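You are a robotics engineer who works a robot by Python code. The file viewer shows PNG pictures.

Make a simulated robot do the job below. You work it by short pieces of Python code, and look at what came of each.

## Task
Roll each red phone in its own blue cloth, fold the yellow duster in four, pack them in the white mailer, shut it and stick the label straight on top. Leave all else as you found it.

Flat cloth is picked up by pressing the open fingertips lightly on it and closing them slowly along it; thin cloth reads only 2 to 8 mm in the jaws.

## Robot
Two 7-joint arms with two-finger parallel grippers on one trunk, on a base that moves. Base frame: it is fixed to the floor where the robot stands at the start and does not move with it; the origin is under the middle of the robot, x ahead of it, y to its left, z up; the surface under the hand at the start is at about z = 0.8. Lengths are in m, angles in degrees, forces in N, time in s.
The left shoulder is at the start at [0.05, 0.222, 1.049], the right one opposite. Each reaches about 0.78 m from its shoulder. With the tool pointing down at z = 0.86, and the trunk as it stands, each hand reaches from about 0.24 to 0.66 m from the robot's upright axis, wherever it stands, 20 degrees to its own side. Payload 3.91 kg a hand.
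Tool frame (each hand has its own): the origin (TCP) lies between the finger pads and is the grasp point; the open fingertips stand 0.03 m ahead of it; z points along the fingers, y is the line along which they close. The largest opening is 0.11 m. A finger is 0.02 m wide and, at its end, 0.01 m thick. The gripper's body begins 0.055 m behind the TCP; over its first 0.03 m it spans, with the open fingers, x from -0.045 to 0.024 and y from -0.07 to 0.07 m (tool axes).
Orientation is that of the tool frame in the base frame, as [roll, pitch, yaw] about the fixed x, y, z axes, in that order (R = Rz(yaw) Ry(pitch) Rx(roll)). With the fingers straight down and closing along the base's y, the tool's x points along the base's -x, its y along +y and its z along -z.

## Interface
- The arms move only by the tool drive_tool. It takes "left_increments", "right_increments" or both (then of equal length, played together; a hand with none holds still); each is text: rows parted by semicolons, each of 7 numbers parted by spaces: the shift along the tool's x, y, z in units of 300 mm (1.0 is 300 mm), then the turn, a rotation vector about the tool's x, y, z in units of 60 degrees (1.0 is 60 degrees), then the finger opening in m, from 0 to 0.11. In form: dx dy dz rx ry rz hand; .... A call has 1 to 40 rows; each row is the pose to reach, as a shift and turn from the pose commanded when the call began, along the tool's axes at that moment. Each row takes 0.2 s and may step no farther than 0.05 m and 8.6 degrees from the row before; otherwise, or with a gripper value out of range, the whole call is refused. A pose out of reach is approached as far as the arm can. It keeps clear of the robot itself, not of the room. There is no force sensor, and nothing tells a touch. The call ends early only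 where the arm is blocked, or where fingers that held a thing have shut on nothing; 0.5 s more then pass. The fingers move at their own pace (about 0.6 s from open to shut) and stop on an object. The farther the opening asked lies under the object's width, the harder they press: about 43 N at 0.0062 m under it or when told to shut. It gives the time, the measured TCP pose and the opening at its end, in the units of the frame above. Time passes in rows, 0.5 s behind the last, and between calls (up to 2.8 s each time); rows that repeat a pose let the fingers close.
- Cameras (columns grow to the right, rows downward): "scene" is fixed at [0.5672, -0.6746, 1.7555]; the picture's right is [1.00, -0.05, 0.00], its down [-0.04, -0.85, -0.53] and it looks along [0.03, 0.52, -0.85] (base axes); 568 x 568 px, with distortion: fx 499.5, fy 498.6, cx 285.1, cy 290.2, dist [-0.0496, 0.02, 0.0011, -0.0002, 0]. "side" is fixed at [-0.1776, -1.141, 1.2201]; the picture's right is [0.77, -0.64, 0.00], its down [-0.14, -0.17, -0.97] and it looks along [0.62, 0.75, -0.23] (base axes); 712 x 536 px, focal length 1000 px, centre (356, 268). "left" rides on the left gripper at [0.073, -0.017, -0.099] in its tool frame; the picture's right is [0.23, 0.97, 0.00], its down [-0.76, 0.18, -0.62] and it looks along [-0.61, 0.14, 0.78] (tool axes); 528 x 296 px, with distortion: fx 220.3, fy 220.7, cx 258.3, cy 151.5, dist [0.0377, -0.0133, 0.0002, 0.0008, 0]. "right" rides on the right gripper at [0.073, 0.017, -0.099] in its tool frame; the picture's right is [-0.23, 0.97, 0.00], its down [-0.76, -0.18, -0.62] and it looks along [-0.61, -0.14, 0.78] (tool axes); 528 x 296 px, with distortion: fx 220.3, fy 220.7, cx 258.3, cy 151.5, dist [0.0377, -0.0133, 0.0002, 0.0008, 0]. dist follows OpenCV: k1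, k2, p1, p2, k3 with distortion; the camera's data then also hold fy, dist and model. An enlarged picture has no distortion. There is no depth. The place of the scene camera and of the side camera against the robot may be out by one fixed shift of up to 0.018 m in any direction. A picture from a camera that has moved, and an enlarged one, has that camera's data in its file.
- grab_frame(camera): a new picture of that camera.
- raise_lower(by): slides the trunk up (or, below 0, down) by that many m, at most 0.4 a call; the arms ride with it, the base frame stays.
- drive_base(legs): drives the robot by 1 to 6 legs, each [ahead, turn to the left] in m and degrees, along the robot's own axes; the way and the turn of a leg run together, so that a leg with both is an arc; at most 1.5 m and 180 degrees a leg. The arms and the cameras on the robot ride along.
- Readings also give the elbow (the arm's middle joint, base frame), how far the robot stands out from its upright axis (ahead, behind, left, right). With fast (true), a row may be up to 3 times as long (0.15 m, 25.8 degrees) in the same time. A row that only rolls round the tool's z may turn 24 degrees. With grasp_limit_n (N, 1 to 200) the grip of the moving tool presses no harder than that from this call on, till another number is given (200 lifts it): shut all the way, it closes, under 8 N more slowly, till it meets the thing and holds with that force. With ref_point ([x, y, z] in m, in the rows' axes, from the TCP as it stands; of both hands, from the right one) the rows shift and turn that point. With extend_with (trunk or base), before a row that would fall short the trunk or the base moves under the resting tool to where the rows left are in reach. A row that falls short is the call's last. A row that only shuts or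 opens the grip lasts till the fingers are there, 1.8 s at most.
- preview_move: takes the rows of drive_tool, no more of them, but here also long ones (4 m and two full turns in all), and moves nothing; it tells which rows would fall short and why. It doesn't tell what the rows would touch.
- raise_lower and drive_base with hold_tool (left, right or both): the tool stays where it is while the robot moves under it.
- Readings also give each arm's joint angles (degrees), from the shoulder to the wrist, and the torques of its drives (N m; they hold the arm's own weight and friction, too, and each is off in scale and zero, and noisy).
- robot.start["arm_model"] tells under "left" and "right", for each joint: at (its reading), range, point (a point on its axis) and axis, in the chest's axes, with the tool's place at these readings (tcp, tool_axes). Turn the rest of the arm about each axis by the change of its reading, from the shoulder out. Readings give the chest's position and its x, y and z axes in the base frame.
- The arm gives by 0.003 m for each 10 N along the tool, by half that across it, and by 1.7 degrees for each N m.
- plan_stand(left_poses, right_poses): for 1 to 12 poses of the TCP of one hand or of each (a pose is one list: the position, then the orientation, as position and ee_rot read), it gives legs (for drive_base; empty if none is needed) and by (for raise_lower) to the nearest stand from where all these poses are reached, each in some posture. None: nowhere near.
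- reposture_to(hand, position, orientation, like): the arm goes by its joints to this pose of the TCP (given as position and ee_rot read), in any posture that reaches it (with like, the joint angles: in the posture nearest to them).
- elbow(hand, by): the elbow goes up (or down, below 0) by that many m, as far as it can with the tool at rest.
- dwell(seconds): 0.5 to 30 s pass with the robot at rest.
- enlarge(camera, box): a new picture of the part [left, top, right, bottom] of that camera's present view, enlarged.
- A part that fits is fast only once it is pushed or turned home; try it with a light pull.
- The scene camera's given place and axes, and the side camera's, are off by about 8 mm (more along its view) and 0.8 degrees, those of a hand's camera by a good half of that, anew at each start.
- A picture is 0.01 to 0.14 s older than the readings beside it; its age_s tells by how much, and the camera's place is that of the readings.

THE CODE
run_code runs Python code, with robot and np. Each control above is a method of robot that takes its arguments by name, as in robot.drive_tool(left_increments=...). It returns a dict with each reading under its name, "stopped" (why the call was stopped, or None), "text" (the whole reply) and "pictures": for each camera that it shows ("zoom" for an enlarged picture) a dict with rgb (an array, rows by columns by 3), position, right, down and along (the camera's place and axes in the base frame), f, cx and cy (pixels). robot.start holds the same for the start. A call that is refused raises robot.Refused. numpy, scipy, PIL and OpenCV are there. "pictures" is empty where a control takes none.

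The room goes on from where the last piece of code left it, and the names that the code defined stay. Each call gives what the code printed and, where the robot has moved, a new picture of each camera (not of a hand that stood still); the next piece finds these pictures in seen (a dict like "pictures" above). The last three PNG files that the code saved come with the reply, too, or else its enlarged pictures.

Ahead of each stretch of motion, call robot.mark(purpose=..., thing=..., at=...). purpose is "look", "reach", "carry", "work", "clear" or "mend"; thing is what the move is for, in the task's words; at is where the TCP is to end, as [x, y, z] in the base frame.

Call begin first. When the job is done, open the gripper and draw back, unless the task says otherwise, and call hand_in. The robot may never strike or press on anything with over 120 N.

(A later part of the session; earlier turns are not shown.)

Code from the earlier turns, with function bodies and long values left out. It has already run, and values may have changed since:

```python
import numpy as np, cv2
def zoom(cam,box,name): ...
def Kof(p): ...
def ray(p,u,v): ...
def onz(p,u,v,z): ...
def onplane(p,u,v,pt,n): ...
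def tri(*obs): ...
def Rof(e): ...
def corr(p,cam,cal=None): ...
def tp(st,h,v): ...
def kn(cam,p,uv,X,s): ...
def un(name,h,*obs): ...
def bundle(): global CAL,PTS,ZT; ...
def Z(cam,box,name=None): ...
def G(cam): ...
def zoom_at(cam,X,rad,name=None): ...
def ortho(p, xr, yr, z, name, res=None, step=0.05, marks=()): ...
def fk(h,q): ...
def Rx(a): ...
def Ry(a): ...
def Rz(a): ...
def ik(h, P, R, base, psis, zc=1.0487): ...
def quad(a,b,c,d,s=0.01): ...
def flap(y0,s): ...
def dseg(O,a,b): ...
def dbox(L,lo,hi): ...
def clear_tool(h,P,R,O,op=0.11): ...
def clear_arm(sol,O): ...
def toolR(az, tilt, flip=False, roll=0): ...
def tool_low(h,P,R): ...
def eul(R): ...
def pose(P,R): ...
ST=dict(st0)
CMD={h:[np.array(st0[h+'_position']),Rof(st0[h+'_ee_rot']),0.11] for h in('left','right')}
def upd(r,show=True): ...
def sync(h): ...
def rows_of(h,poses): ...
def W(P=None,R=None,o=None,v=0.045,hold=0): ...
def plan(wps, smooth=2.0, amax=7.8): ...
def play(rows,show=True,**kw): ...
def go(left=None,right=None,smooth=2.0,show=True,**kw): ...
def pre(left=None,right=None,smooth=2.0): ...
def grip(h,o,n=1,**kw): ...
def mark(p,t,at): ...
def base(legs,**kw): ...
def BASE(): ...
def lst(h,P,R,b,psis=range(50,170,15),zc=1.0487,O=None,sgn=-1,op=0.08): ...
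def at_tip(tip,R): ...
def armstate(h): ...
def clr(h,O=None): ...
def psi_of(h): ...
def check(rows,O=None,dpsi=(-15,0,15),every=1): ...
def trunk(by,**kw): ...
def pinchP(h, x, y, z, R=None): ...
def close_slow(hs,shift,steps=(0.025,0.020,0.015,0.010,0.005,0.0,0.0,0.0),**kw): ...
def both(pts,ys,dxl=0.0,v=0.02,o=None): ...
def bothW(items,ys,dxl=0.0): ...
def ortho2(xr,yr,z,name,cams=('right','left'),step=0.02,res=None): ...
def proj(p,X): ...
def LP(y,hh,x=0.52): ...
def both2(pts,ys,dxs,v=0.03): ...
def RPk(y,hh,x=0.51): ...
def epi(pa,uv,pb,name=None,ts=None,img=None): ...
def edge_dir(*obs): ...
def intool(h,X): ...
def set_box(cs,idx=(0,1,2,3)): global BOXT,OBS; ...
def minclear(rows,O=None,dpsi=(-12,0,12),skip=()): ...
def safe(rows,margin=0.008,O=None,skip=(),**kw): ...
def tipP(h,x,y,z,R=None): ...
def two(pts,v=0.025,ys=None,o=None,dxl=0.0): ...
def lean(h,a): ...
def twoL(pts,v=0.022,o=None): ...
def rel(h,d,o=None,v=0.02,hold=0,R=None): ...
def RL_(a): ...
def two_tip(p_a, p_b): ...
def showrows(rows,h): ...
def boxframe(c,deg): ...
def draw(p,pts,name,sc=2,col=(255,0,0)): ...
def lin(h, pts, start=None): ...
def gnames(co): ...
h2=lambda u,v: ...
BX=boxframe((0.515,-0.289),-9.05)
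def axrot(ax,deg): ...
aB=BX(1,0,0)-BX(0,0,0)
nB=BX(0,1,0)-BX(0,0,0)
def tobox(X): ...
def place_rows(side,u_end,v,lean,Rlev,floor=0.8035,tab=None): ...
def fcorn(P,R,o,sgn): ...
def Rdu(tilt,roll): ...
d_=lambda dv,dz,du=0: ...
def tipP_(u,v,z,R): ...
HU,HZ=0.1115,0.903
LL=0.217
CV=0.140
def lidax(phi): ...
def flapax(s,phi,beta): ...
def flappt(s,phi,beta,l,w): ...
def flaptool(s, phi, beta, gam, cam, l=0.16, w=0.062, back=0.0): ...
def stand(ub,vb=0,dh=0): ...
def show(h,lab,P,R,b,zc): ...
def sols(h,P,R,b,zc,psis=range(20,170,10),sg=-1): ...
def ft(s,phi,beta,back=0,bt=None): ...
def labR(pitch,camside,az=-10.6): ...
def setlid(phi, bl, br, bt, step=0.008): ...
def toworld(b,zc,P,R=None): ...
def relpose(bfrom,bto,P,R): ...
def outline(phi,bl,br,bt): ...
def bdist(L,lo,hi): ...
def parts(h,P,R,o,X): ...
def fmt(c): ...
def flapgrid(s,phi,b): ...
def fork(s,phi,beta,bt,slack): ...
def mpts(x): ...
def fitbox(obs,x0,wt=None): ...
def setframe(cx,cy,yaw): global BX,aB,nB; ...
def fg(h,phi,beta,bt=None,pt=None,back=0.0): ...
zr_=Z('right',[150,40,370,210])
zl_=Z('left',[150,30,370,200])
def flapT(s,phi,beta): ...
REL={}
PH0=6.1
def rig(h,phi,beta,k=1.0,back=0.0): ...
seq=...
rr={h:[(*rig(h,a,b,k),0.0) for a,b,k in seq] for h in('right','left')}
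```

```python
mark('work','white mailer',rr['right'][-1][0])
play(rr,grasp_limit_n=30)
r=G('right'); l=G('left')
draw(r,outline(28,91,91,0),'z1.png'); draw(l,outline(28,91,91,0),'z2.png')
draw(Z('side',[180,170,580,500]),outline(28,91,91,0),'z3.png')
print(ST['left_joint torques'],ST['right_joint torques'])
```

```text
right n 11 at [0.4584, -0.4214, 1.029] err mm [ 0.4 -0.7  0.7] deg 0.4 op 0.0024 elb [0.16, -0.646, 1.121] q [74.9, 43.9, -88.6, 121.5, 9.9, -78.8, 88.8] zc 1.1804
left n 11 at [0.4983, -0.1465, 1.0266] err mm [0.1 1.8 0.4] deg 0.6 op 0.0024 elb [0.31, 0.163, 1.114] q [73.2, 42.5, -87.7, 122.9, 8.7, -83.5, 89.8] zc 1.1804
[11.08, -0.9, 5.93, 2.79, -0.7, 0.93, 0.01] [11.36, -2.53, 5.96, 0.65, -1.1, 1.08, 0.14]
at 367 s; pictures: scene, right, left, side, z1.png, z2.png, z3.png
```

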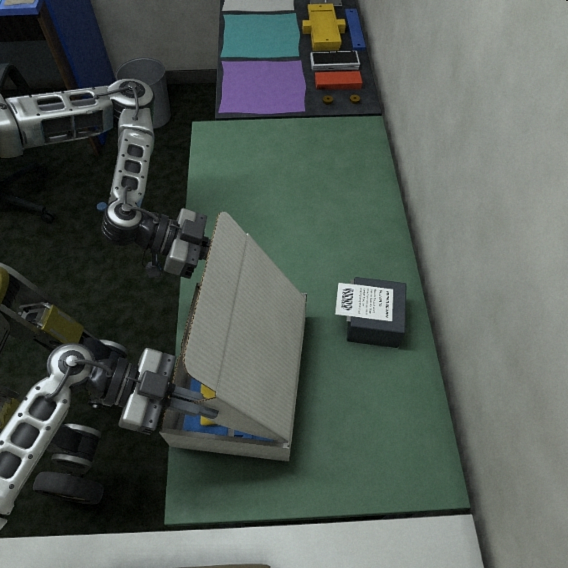

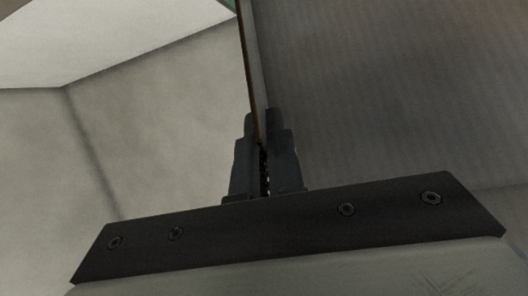

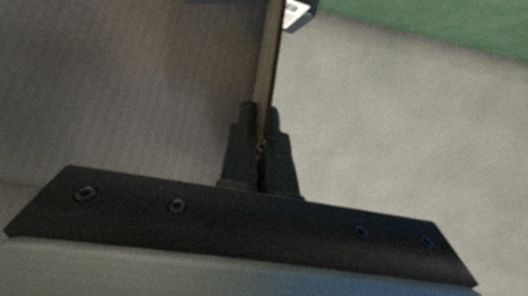

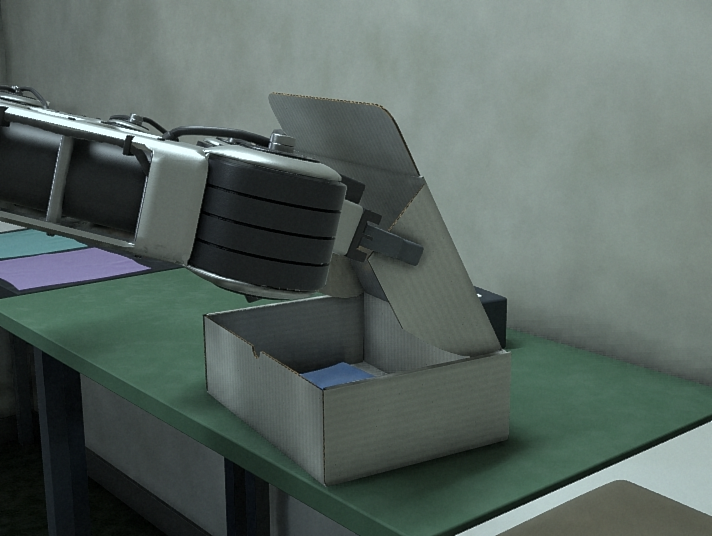

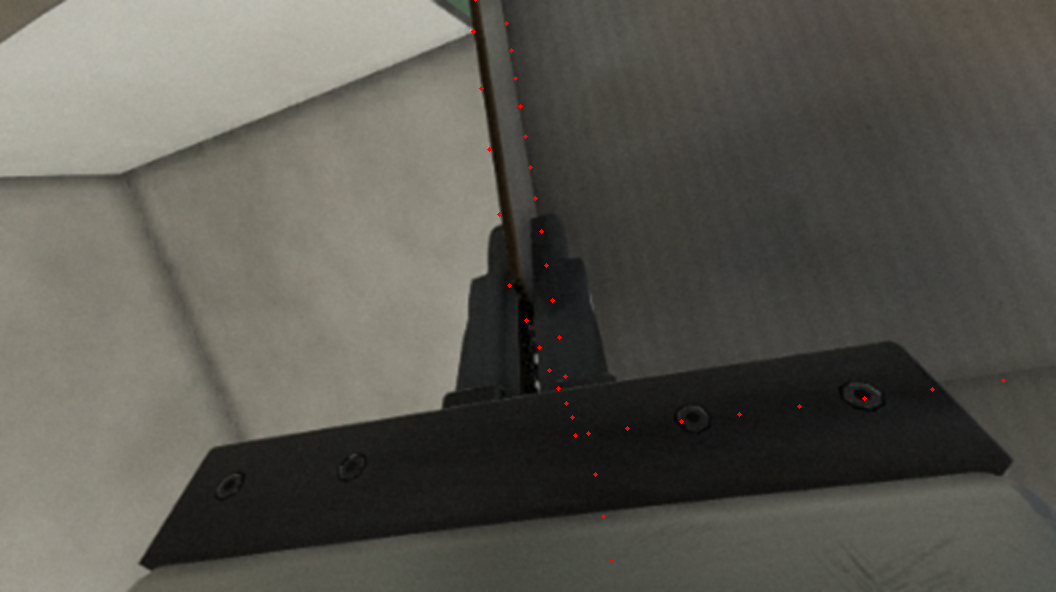

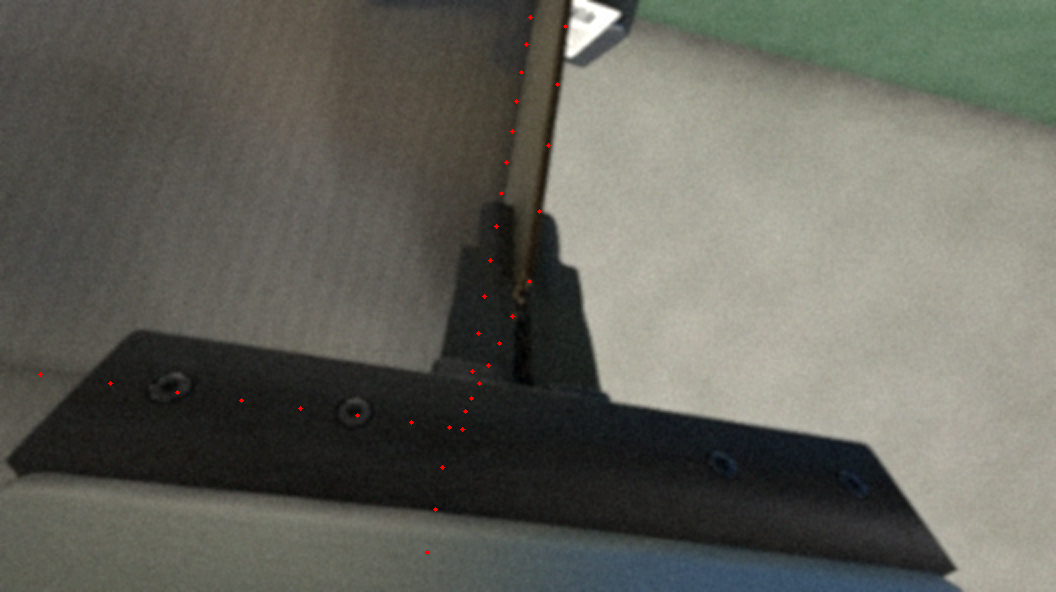

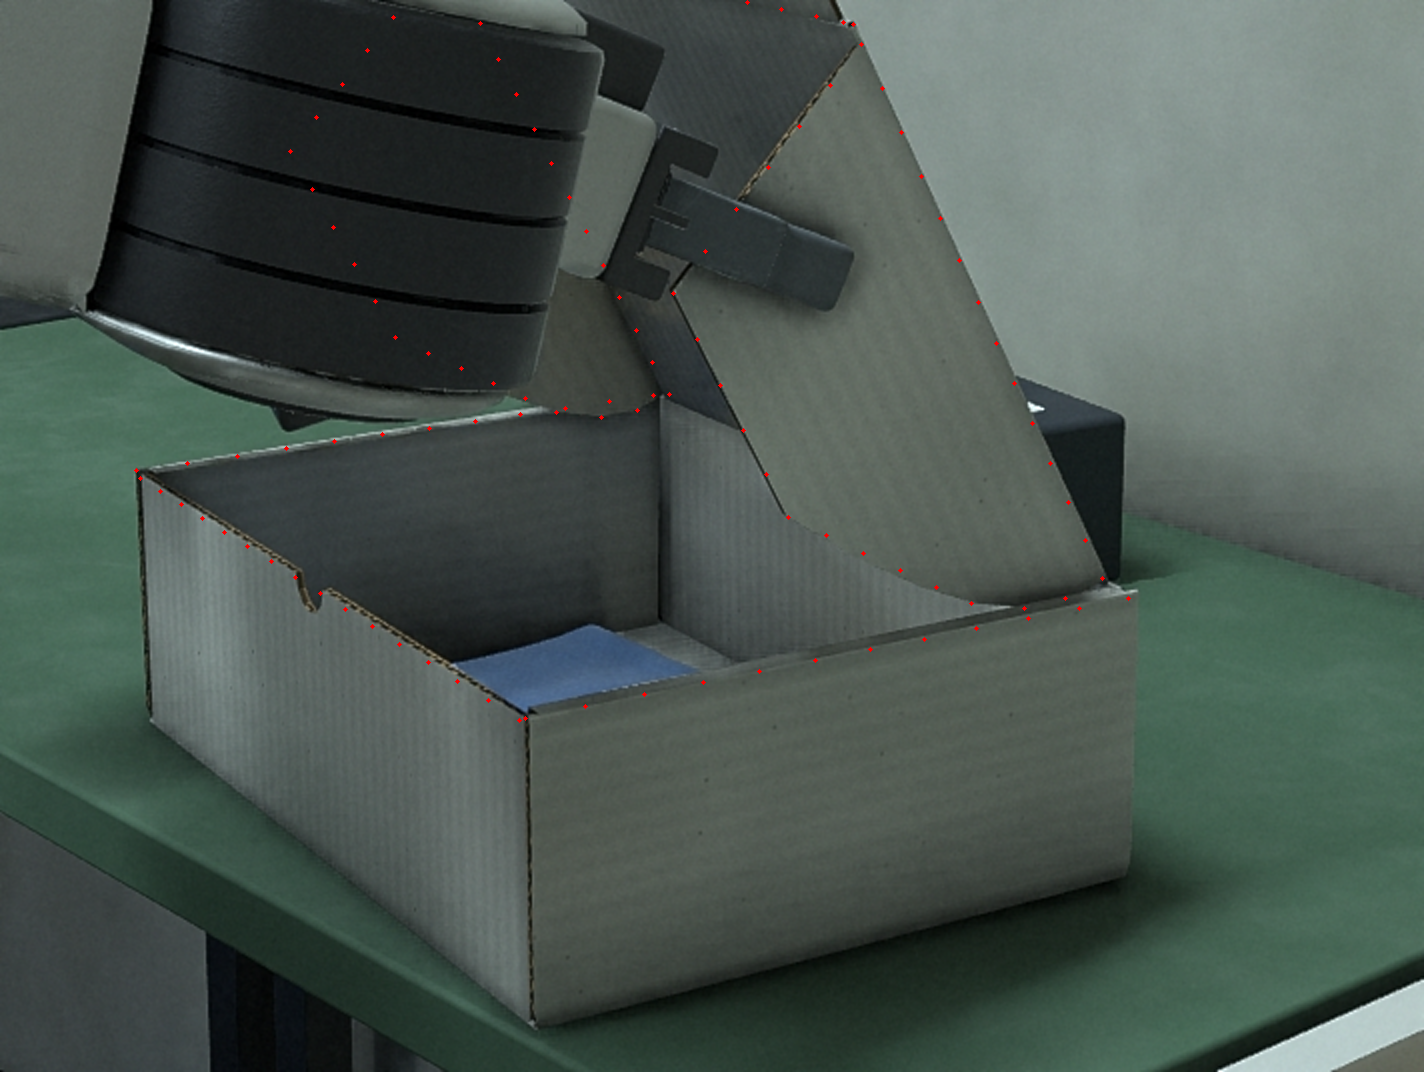

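```python
seq=[(30.5,92.5),(35,92.5),(40,92),(45,91.5),(50,91),(53.5,91),(55,91)]
rr={h:[(rig(h,a,b)[0]-np.array([0,0,0.001]),rig(h,a,b)[1],0.0) for a,b in seq] for h in('right','left')}
print(robot.preview_move(left_increments=rows_of('left',rr['left']),right_increments=rows_of('right',rr['right']))['text'][:400])
for h in rr:
    for (a,b),(P,R,o) in list(zip(seq,rr[h]))[::3]:
        m=setlid(a,b,b,0); X=np.vstack([m[k_] for k_ in('walls','lid','tuck')]); print(h,a,b,fmt(parts(h,P,R,0.003,X)),'cam z',(P+R@np.array([0.084,0,-0.113])).round(3))
```

```text
every row is in reach
right 30.5 92.5 f+ 36 f- 36 body 73 side 50 cam 74 wrist 97 cam z [ 0.32  -0.392  0.984]
right 45 91.5 f+ 36 f- 37 body 60 side 50 cam 43 wrist 76 cam z [ 0.307 -0.394  0.912]
right 55 91 f+ 36 f- 36 body 23 side 51 cam 40 wrist 50 cam z [ 0.31  -0.396  0.862]
left 30.5 92.5 f+ 41 f- 41 body 78 side 55 cam 74 wrist 102 cam z [ 0.358 -0.131  0.982]
left 45 91.5 f+ 41 f- 41 body 57 side 55 cam 46 wrist 75 cam z [ 0.348 -0.126  0.909]
left 55 91 f+ 32 f- 32 body 21 side 56 cam 42 wrist 51 cam z [ 0.351 -0.125  0.858]
at 367 s; pictures: scene, side
```

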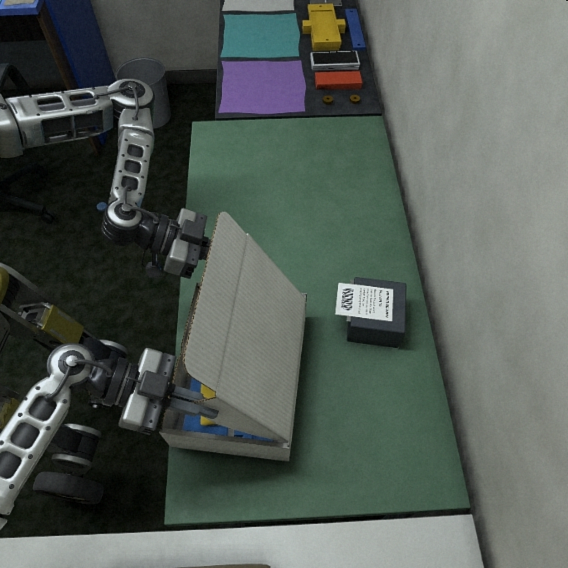

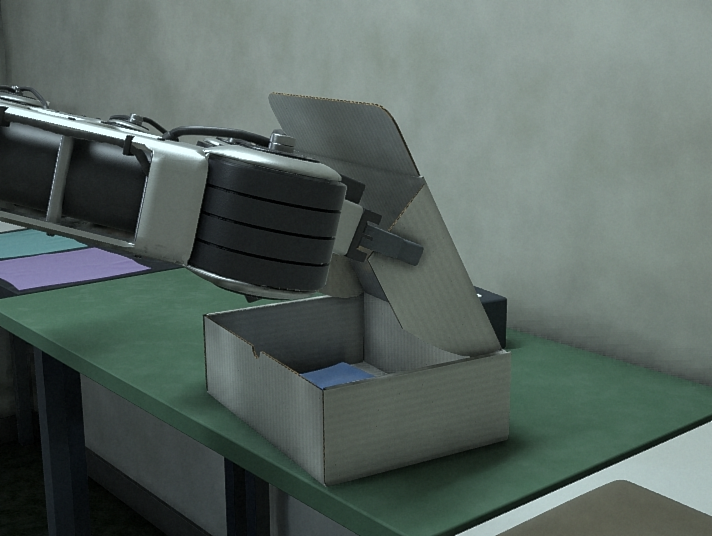

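```python
seq=[(30.5,92.5),(35,92.5),(40,92),(45,91.5),(49,91),(51.5,91),(52,91)]
rr={h:[(rig(h,a,b)[0]-np.array([0,0,0.001]),rig(h,a,b)[1],0.0) for a,b in seq] for h in('right','left')}
mark('work','white mailer',rr['right'][-1][0])
play(rr)
draw(Z('scene',[130,220,400,490]),outline(52,91,91,0),'z1.png')
draw(Z('side',[180,170,580,500]),outline(52,91,91,0),'z3.png')
print(ST['left_joint torques'],ST['right_joint torques'])
```

```text
right n 7 at [0.4193, -0.4167, 0.9618] err mm [ 0.2 -0.7  1. ] deg 0.3 op 0.0024 elb [0.134, -0.638, 1.055] q [58.1, 43.1, -101.5, 117.5, -39.8, -82.8, 107.8] zc 1.1807
left n 7 at [0.4612, -0.1386, 0.9577] err mm [0.1 1.8 0.6] deg 0.5 op 0.0024 elb [0.285, 0.162, 1.051] q [58.1, 41.0, -103.0, 117.7, -39.4, -87.4, 107.6] zc 1.1807
[9.86, -0.56, 4.78, 3.94, -1.33, 0.53, 0.1] [10.3, -0.8, 4.42, 2.13, -1.56, 0.71, 0.14]
at 369 s; pictures: scene, right, left, side, z1.png, z3.png
```

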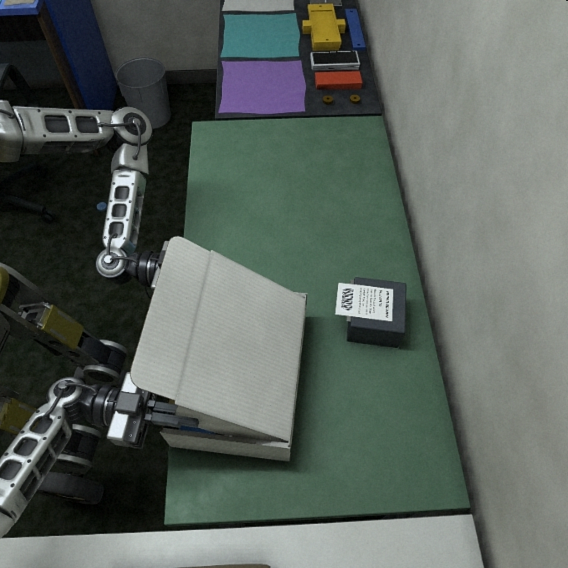

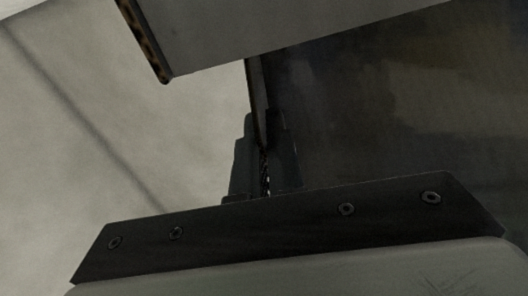

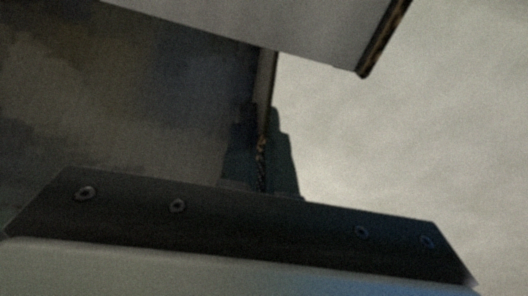

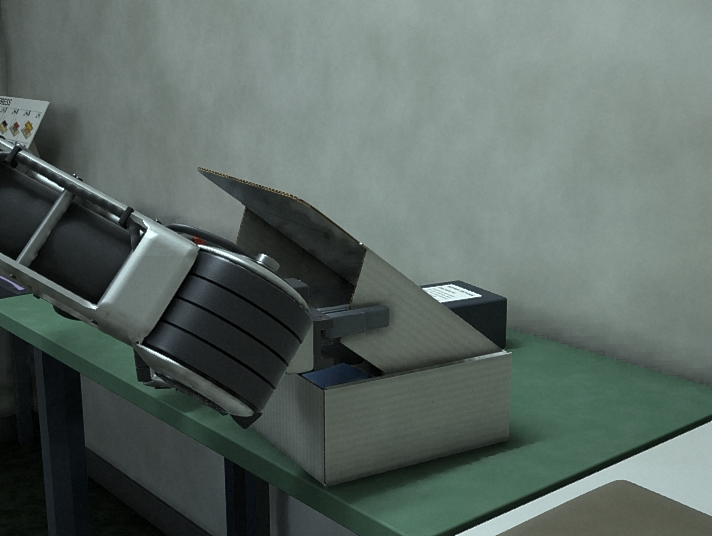

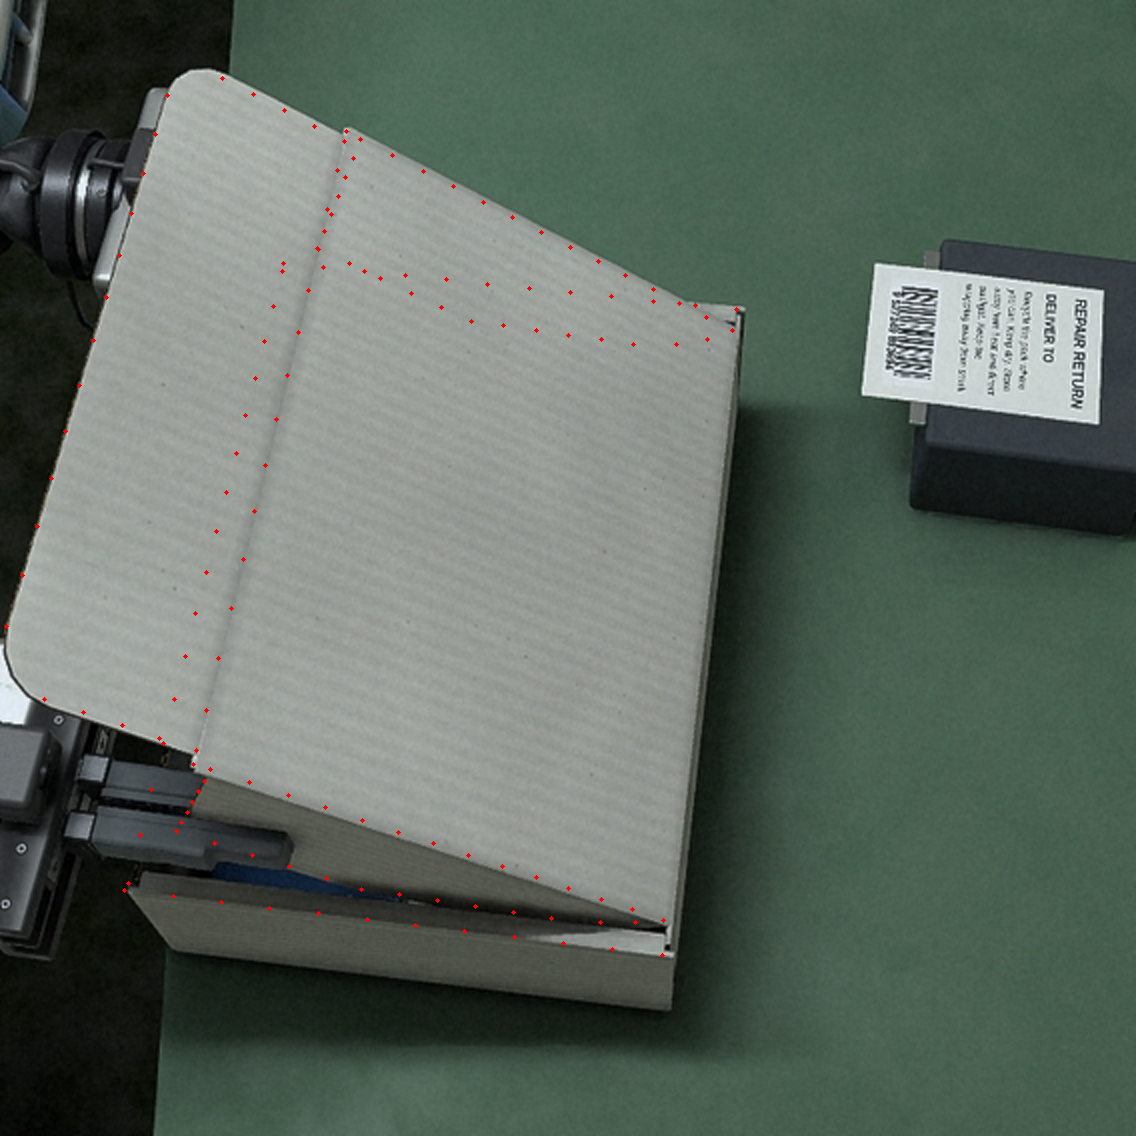

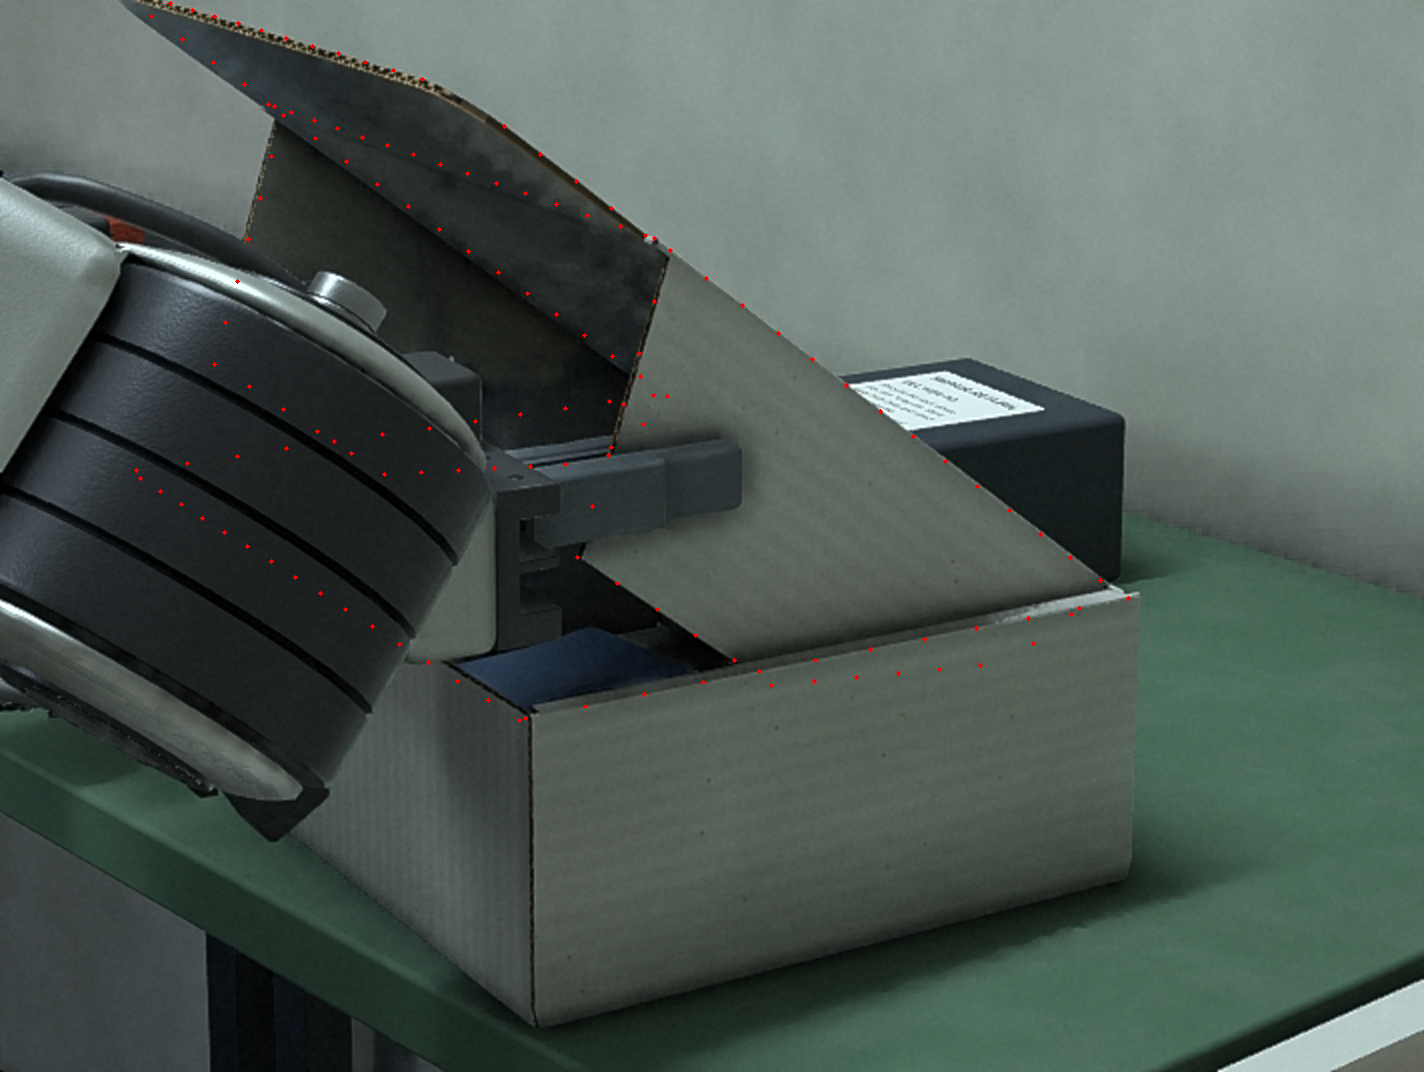

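```python
setframe(0.5066,-0.2892,-9.3)
PH=52.3
PL,RL,_=CMD['left']; PL=PL.copy()
dL=RL[:,0]*0.019-RL[:,2]*0.006+nB*0.002
rl=lin('left',[(PL+nB*0.002,RL,0.014,1),(PL+nB*0.002,RL,0.014,1),(PL+dL,RL,0.014,2)])
def tuckdir(phi,bt):
    el,en=lidax(phi); b=np.radians(bt); return np.cos(b)*el+np.sin(b)*en, np.sin(b)*el-np.cos(b)*en   # along, outer normal
for bt in (0,30,50,70,90,104):
    m=setlid(PH,90,90,bt,0.004); print(bt,fmt(parts('left',PL+dL,RL,0.003,m['tuck'])))
print('walls',fmt(parts('left',PL+dL,RL,0.014,m['walls'])), 'cam z',(PL+dL+RL@np.array([0.084,0,-0.113])).round(3))
el,ef,fn=flapax(1,PH,90); X=PL+dL+0.03*RL[:,2]-BX(HU,CV,HZ); print('tip l,w',X@el,X@ef)
VP=0.035; TT=0.056
def Rtk(tau): return axrot(nB,-tau)@toolR(-99.3,0,True)
def push_pose(phi,bt,tau,o,t=TT,gap=0.0):
    R=Rtk(tau); yn=R[:,1] if R[:,1]@aB<0 else -R[:,1]     # toward the near finger
    td,tn=tuckdir(phi,bt); C=BX(HU,VP,HZ)+LL*lidax(phi)[0]
    # near finger's end: inner edge E, outer edge E+0.009*yn ; lowest one rests on the flap's outer face
    k=min(0,0.008*(yn@tn))
    E=C+(t-0.004*max(0,yn@td))*td+(0.0015+gap-k)*tn
    return E-yn*o/2-0.03*R[:,2],R,o
for bt in (0,20,40,60,80,95,103):
    P,R,o=push_pose(PH,bt,13.5,0.10); m=setlid(PH,90,90,bt,0.004)
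    print(bt,tobox(P).round(3),'lid:',fmt(parts('right',P,R,o,m['lid'])),'| tuck:',fmt(parts('right',P,R,o,m['tuck']))[:12]); 
    if bt in(0,60,103): show('right',bt,P,R,BASE(),1.18)
```

```text
0 f+ 87 f- 87 body 98 side 74 cam 196 wrist 121
30 f+ 87 f- 87 body 79 side 48 cam 172 wrist 84
50 f+ 73 f- 70 body 54 side 23 cam 146 wrist 63
70 f+ 49 f- 44 body 29 side 3 cam 126 wrist 52
90 f+ 32 f- 24 body 22 side 21 cam 117 wrist 58
104 f+ 24 f- 15 body 37 side 38 cam 119 wrist 71
walls f+ 25 f- 25 body 21 side 59 cam 52 wrist 54 cam z [ 0.344 -0.122  0.854]
tip l,w 0.14526473481664592 0.06788814358936358
0 [-0.056  0.035  1.115] lid: f+ 54 f- 86 body 132 side 132 cam 164 wrist 161 | tuck: f+ 1 f- 86 b
    r 0 best 28 at psi 110 ok psi (70, 140) [114.   5. -99.  76. 102. -84. -21.] dist 0.485
20 [-0.067  0.035  1.098] lid: f+ 53 f- 65 body 117 side 117 cam 149 wrist 145 | tuck: f+ 1 f- 66 b
40 [-0.071  0.035  1.078] lid: f+ 52 f- 47 body 98 side 98 cam 131 wrist 126 | tuck: f+ 1 f- 51 b
60 [-0.067  0.035  1.058] lid: f+ 52 f- 34 body 79 side 79 cam 112 wrist 107 | tuck: f+ 2 f- 48 b
    r 60 best 29 at psi 110 ok psi (70, 140) [ 109.    7. -103.   83.   97.  -79.  -16.] dist 0.465
80 [-0.058  0.035  1.042] lid: f+ 47 f- 26 body 61 side 61 cam 94 wrist 89 | tuck: f+ 2 f- 53 b
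95 [-0.049  0.035  1.033] lid: f+ 39 f- 25 body 49 side 49 cam 82 wrist 78 | tuck: f+ 2 f- 61 b
103 [-0.042  0.035  1.029] lid: f+ 34 f- 25 body 44 side 44 cam 76 wrist 73 | tuck: f+ 2 f- 66 b
    r 103 best 28 at psi 100 ok psi (50, 140) [ 99.   6. -96.  77.  88. -82. -19.] dist 0.483
at 369 s; pictures: none, as the robot has not moved
```

```python
mark('work','white mailer',PL+dL)
play({'left':rl+[(PL+dL,RL,0.0)]*3},grasp_limit_n=43)
PR,RR,_=CMD['right']; PR=PR.copy()
P0,R0t,o0=push_pose(PH,0,13.5,0.10,gap=0.008)
from scipy.spatial.transform import Rotation as Ro, Slerp
sl=Slerp([0,1],Ro.from_matrix([RR,R0t])); Rm=lambda t: sl(t).as_matrix()
r0=lin('right',[(PR-nB*0.002,RR,0.016,1),(PR-nB*0.002,RR,0.016,1),(PR-nB*0.002-RR[:,2]*0.02,RR,0.016,1),(PR-nB*0.004-RR[:,2]*0.05,RR,0.016,1)])
sv=CMD['right']; CMD['right']=list(r0[-1])
rw=plan({'right':[W(BX(-0.145,-0.19,0.99),Rm(0.15),0.02,v=0.03),W(BX(-0.155,-0.19,1.10),Rm(0.5),0.05,v=0.03),W(BX(-0.105,-0.08,1.155),Rm(0.85),0.09,v=0.035),W(P0+[0,0,0.015],R0t,0.10,v=0.035),W(P0,R0t,0.10,v=0.015)]},smooth=1.5)
CMD['right']=sv
rr={'right':r0+list(rw['right'])}
print(robot.preview_move(right_increments=rows_of('right',rr['right']))['text'][:400])
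m=setlid(PH,90,90,0,0.005); X=np.vstack(list(m.values()))
for P,R,o in rr['right']:
    c=parts('right',P,R,o,X); k=min(c,key=c.get); print(tobox(P).round(3),'wrist',tobox(P-0.19*R[:,2]).round(3),round(o,3),k,round(c[k]*1000))
```

```text
left n 7 at [0.4555, -0.1364, 0.9381] err mm [0.1 1.4 0. ] deg 0.3 op 0.002 elb [0.282, 0.16, 1.044] q [56.6, 40.3, -105.1, 115.6, -41.8, -88.0, 109.8] zc 1.1801
right hand would fall short: row 8, 9, 10, 11, 12, 13, 14, 15, 16, 17, 18 (row 8: joint 4 at its end (1 is at the shoulder); short by 0.007 m and 2.0 degrees; another posture of the arm reaches the last pose; with extend_with the robot looks for a place from which the rows are in reach)
[-0.066 -0.141  0.961] wrist [-0.256 -0.139  0.961] 0.016 f+ 6
[-0.066 -0.141  0.961] wrist [-0.256 -0.139  0.961] 0.016 f+ 6
[-0.086 -0.141  0.961] wrist [-0.276 -0.139  0.961] 0.016 f+ 7
[-0.116 -0.143  0.961] wrist [-0.306 -0.141  0.961] 0.016 f+ 6
[-0.12  -0.15   0.965] wrist [-0.31  -0.152  0.97 ] 0.017 f+ 9
[-0.132 -0.169  0.977] wrist [-0.321 -0.182  0.994] 0.018 f+ 27
[-0.143 -0.186  0.992] wrist [-0.328 -0.21   1.023] 0.021 f+ 48
[-0.147 -0.19   1.011] wrist [-0.328 -0.224  1.058] 0.026 f+ 59
[-0.149 -0.19   1.032] wrist [-0.323 -0.232  1.095] 0.031 f+ 55
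[-0.151 -0.19   1.053] wrist [-0.317 -0.237  1.132] 0.037 f+ 46
[-0.153 -0.19   1.074] wrist [-0.31  -0.241  1.168] 0.043 f+ 39
[-0.153 -0.188  1.094] wrist [-0.3   -0.241  1.203] 0.049 f+ 37
[-0.148 -0.174  1.108] wrist [-0.282 -0.226  1.232] 0.056 f+ 28
[-0.138 -0.153  1.119] wrist [-0.26  -0.203  1.256] 0.064 f+ 17
[-0.128 -0.132  1.129] wrist [-0.237 -0.177  1.279] 0.071 f+ 17
[-0.119 -0.11   1.14 ] wrist [-0.213 -0.149  1.3  ] 0.079 f+ 20
[-0.109 -0.089  1.15 ] wrist [-0.19  -0.12   1.319] 0.086 f+ 24
[-0.097 -0.063  1.152] wrist [-0.167 -0.086  1.327] 0.091 f+ 24
[-0.083 -0.032  1.147] wrist [-0.145 -0.049  1.326] 0.094 f+ 17
[-0.069 -0.002  1.143] wrist [-0.122 -0.011  1.325] 0.097 f+ 14
[-0.056  0.025  1.137] wrist [-0.103  0.023  1.321] 0.099 f+ 17
[-0.051  0.035  1.127] wrist [-0.096  0.035  1.311] 0.1 f+ 12
[-0.051  0.035  1.122] wrist [-0.096  0.035  1.306] 0.1 f+ 8
at 371 s; pictures: scene, right, left, side
```

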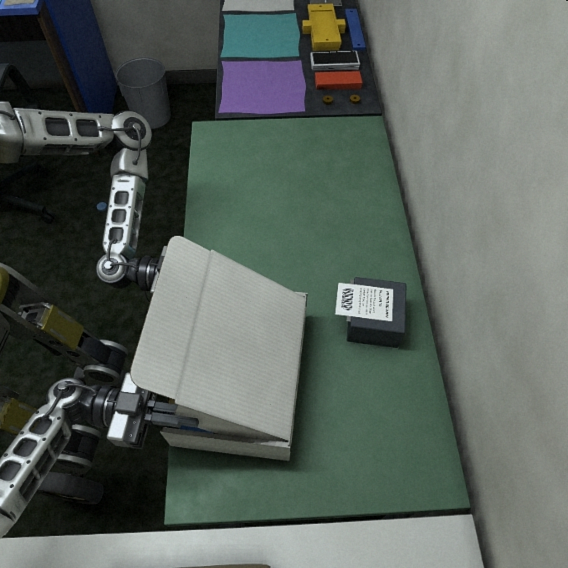

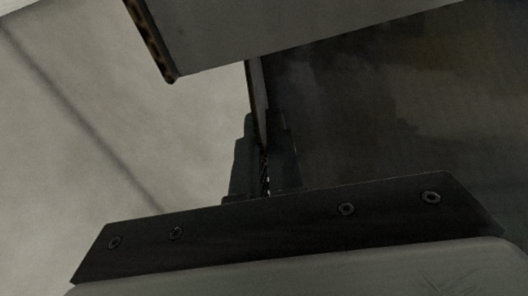

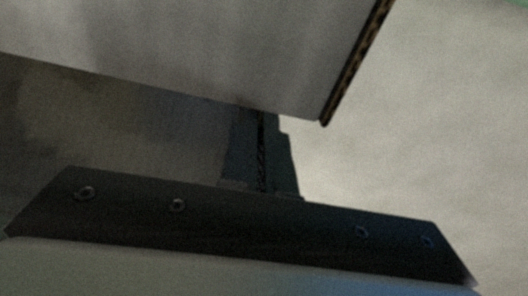

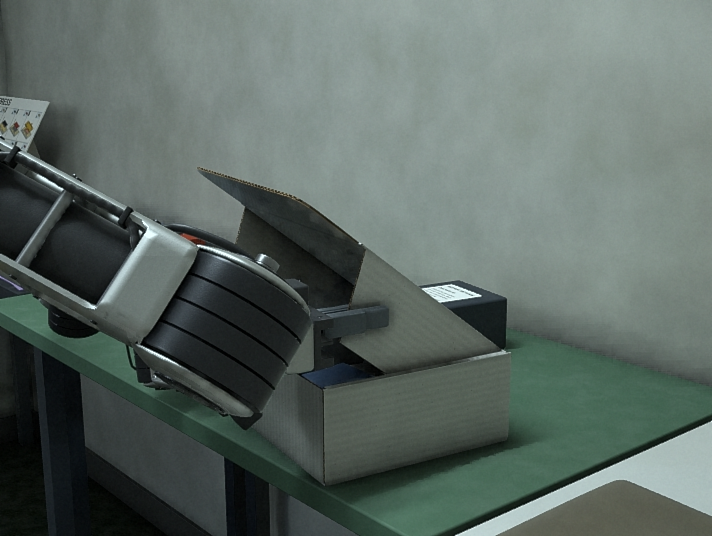

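```python
sv=CMD['right']; CMD['right']=list(r0[-1])
rw=plan({'right':[W(BX(-0.112,-0.195,0.968),Rm(0.12),0.018,v=0.025),W(BX(-0.075,-0.225,1.02),Rm(0.42),0.03,v=0.03),W(BX(-0.06,-0.185,1.135),Rm(0.75),0.07,v=0.035),W(BX(-0.055,-0.07,1.152),Rm(0.95),0.095,v=0.04),W(P0+[0,0,0.02],R0t,0.10,v=0.035),W(P0,R0t,0.10,v=0.015)]},smooth=1.5)
CMD['right']=sv
rr={'right':r0+list(rw['right'])}
print(robot.preview_move(right_increments=rows_of('right',rr['right']))['text'][:400])
for P,R,o in rr['right']:
    c=parts('right',P,R,o,X); k=min(c,key=c.get); print(tobox(P).round(3),'wrist',tobox(P-0.19*R[:,2]).round(3),round(o,3),k,round(c[k]*1000))
```

```text
every row is in reach
[-0.066 -0.141  0.961] wrist [-0.256 -0.139  0.961] 0.016 f+ 6
[-0.066 -0.141  0.961] wrist [-0.256 -0.139  0.961] 0.016 f+ 6
[-0.086 -0.141  0.961] wrist [-0.276 -0.139  0.961] 0.016 f+ 7
[-0.116 -0.143  0.961] wrist [-0.306 -0.141  0.961] 0.016 f+ 6
[-0.115 -0.151  0.962] wrist [-0.305 -0.152  0.965] 0.016 f+ 4
[-0.114 -0.171  0.965] wrist [-0.303 -0.182  0.978] 0.017 f+ 13
[-0.111 -0.191  0.97 ] wrist [-0.298 -0.212  0.995] 0.018 f+ 29
[-0.104 -0.202  0.979] wrist [-0.287 -0.231  1.019] 0.021 f+ 35
[-0.096 -0.208  0.991] wrist [-0.274 -0.246  1.046] 0.023 f+ 39
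[-0.088 -0.215  1.002] wrist [-0.258 -0.259  1.072] 0.026 f+ 43
[-0.08  -0.221  1.014] wrist [-0.242 -0.27   1.099] 0.029 f+ 48
[-0.074 -0.221  1.03 ] wrist [-0.226 -0.273  1.131] 0.034 f+ 47
[-0.071 -0.214  1.053] wrist [-0.212 -0.267  1.168] 0.041 f+ 39
[-0.068 -0.206  1.075] wrist [-0.197 -0.258  1.205] 0.049 f+ 32
[-0.065 -0.198  1.098] wrist [-0.181 -0.246  1.24 ] 0.057 f+ 31
[-0.062 -0.189  1.121] wrist [-0.165 -0.233  1.274] 0.065 f+ 34
[-0.059 -0.168  1.136] wrist [-0.149 -0.205  1.3  ] 0.073 f+ 32
[-0.058 -0.132  1.143] wrist [-0.134 -0.16   1.315] 0.081 f+ 27
[-0.056 -0.095  1.148] wrist [-0.119 -0.112  1.327] 0.09 f+ 29
[-0.055 -0.059  1.15 ] wrist [-0.108 -0.068  1.332] 0.095 f+ 29
[-0.053 -0.025  1.148] wrist [-0.103 -0.031  1.331] 0.097 f+ 28
[-0.052  0.008  1.144] wrist [-0.099  0.005  1.328] 0.099 f+ 25
[-0.051  0.031  1.138] wrist [-0.096  0.03   1.322] 0.1 f+ 21
[-0.051  0.035  1.126] wrist [-0.096  0.035  1.311] 0.1 f+ 12
[-0.051  0.035  1.122] wrist [-0.096  0.035  1.306] 0.1 f+ 8
at 371 s; pictures: scene, side
```

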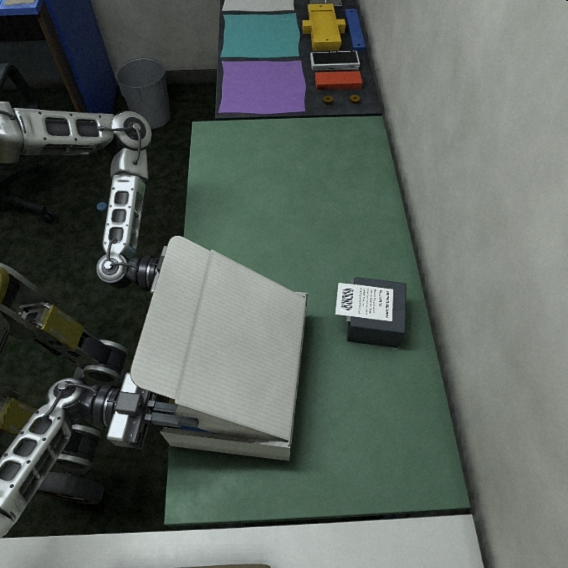

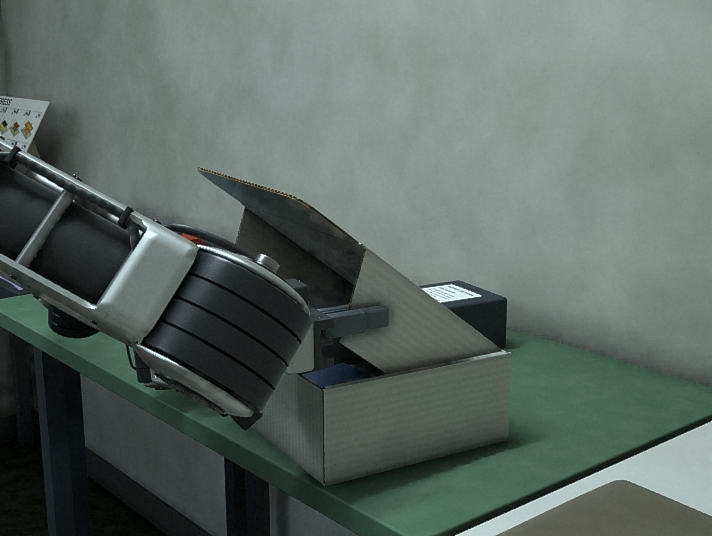

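```python
r0=lin('right',[(PR-nB*0.002,RR,0.016,1),(PR-nB*0.002,RR,0.016,1),(PR-nB*0.002-RR[:,2]*0.022,RR,0.016,1),(PR-nB*0.003-RR[:,2]*0.047,RR,0.016,1),(PR-nB*0.005-RR[:,2]*0.058,RR,0.016,1)])
sv=CMD['right']; CMD['right']=list(r0[-1])
rw=plan({'right':[W(BX(-0.116,-0.195,0.968),Rm(0.12),0.018,v=0.025),W(BX(-0.075,-0.225,1.02),Rm(0.42),0.03,v=0.03),W(BX(-0.06,-0.185,1.135),Rm(0.75),0.07,v=0.035),W(BX(-0.055,-0.07,1.152),Rm(0.95),0.095,v=0.04),W(P0+[0,0,0.02],R0t,0.10,v=0.035),W(P0+[0,0,0.003],R0t,0.10,v=0.015)]},smooth=1.5)
CMD['right']=sv
rr={'right':r0+list(rw['right'])}
t_=robot.preview_move(right_increments=rows_of('right',rr['right']))['text']; print(t_[:300])
mc=min(min(parts('right',P,R,o,X).values()) for P,R,o in rr['right']); print(mc)
assert t_.startswith('every') and mc>0.005
mark('reach','white mailer',P0)
play(rr)
r=G('right'); draw(r,outline(PH,90,90,0),'z2.png')
draw(Z('scene',[130,220,400,490]),outline(PH,90,90,0),'z1.png')
draw(Z('side',[130,120,580,500]),outline(PH,90,90,0),'z3.png')
print(ST['left_joint torques'],ST['right_joint torques'])
```

```text
every row is in reach
0.006140225952004202
right n 25 at [0.4613, -0.2458, 1.1247] err mm [-0.3  0.6 -0. ] deg 0.2 op 0.0994 elb [0.237, -0.463, 1.32] q [119.0, 3.4, -106.4, 73.7, 109.5, -80.0, -24.5] zc 1.1808
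[9.01, 0.93, 4.81, 2.86, -0.91, 0.06, 0.15] [13.34, 2.07, 4.56, -4.15, -0.52, 0.36, 0.2]
at 377 s; pictures: scene, right, left, side, z2.png, z1.png, z3.png
```

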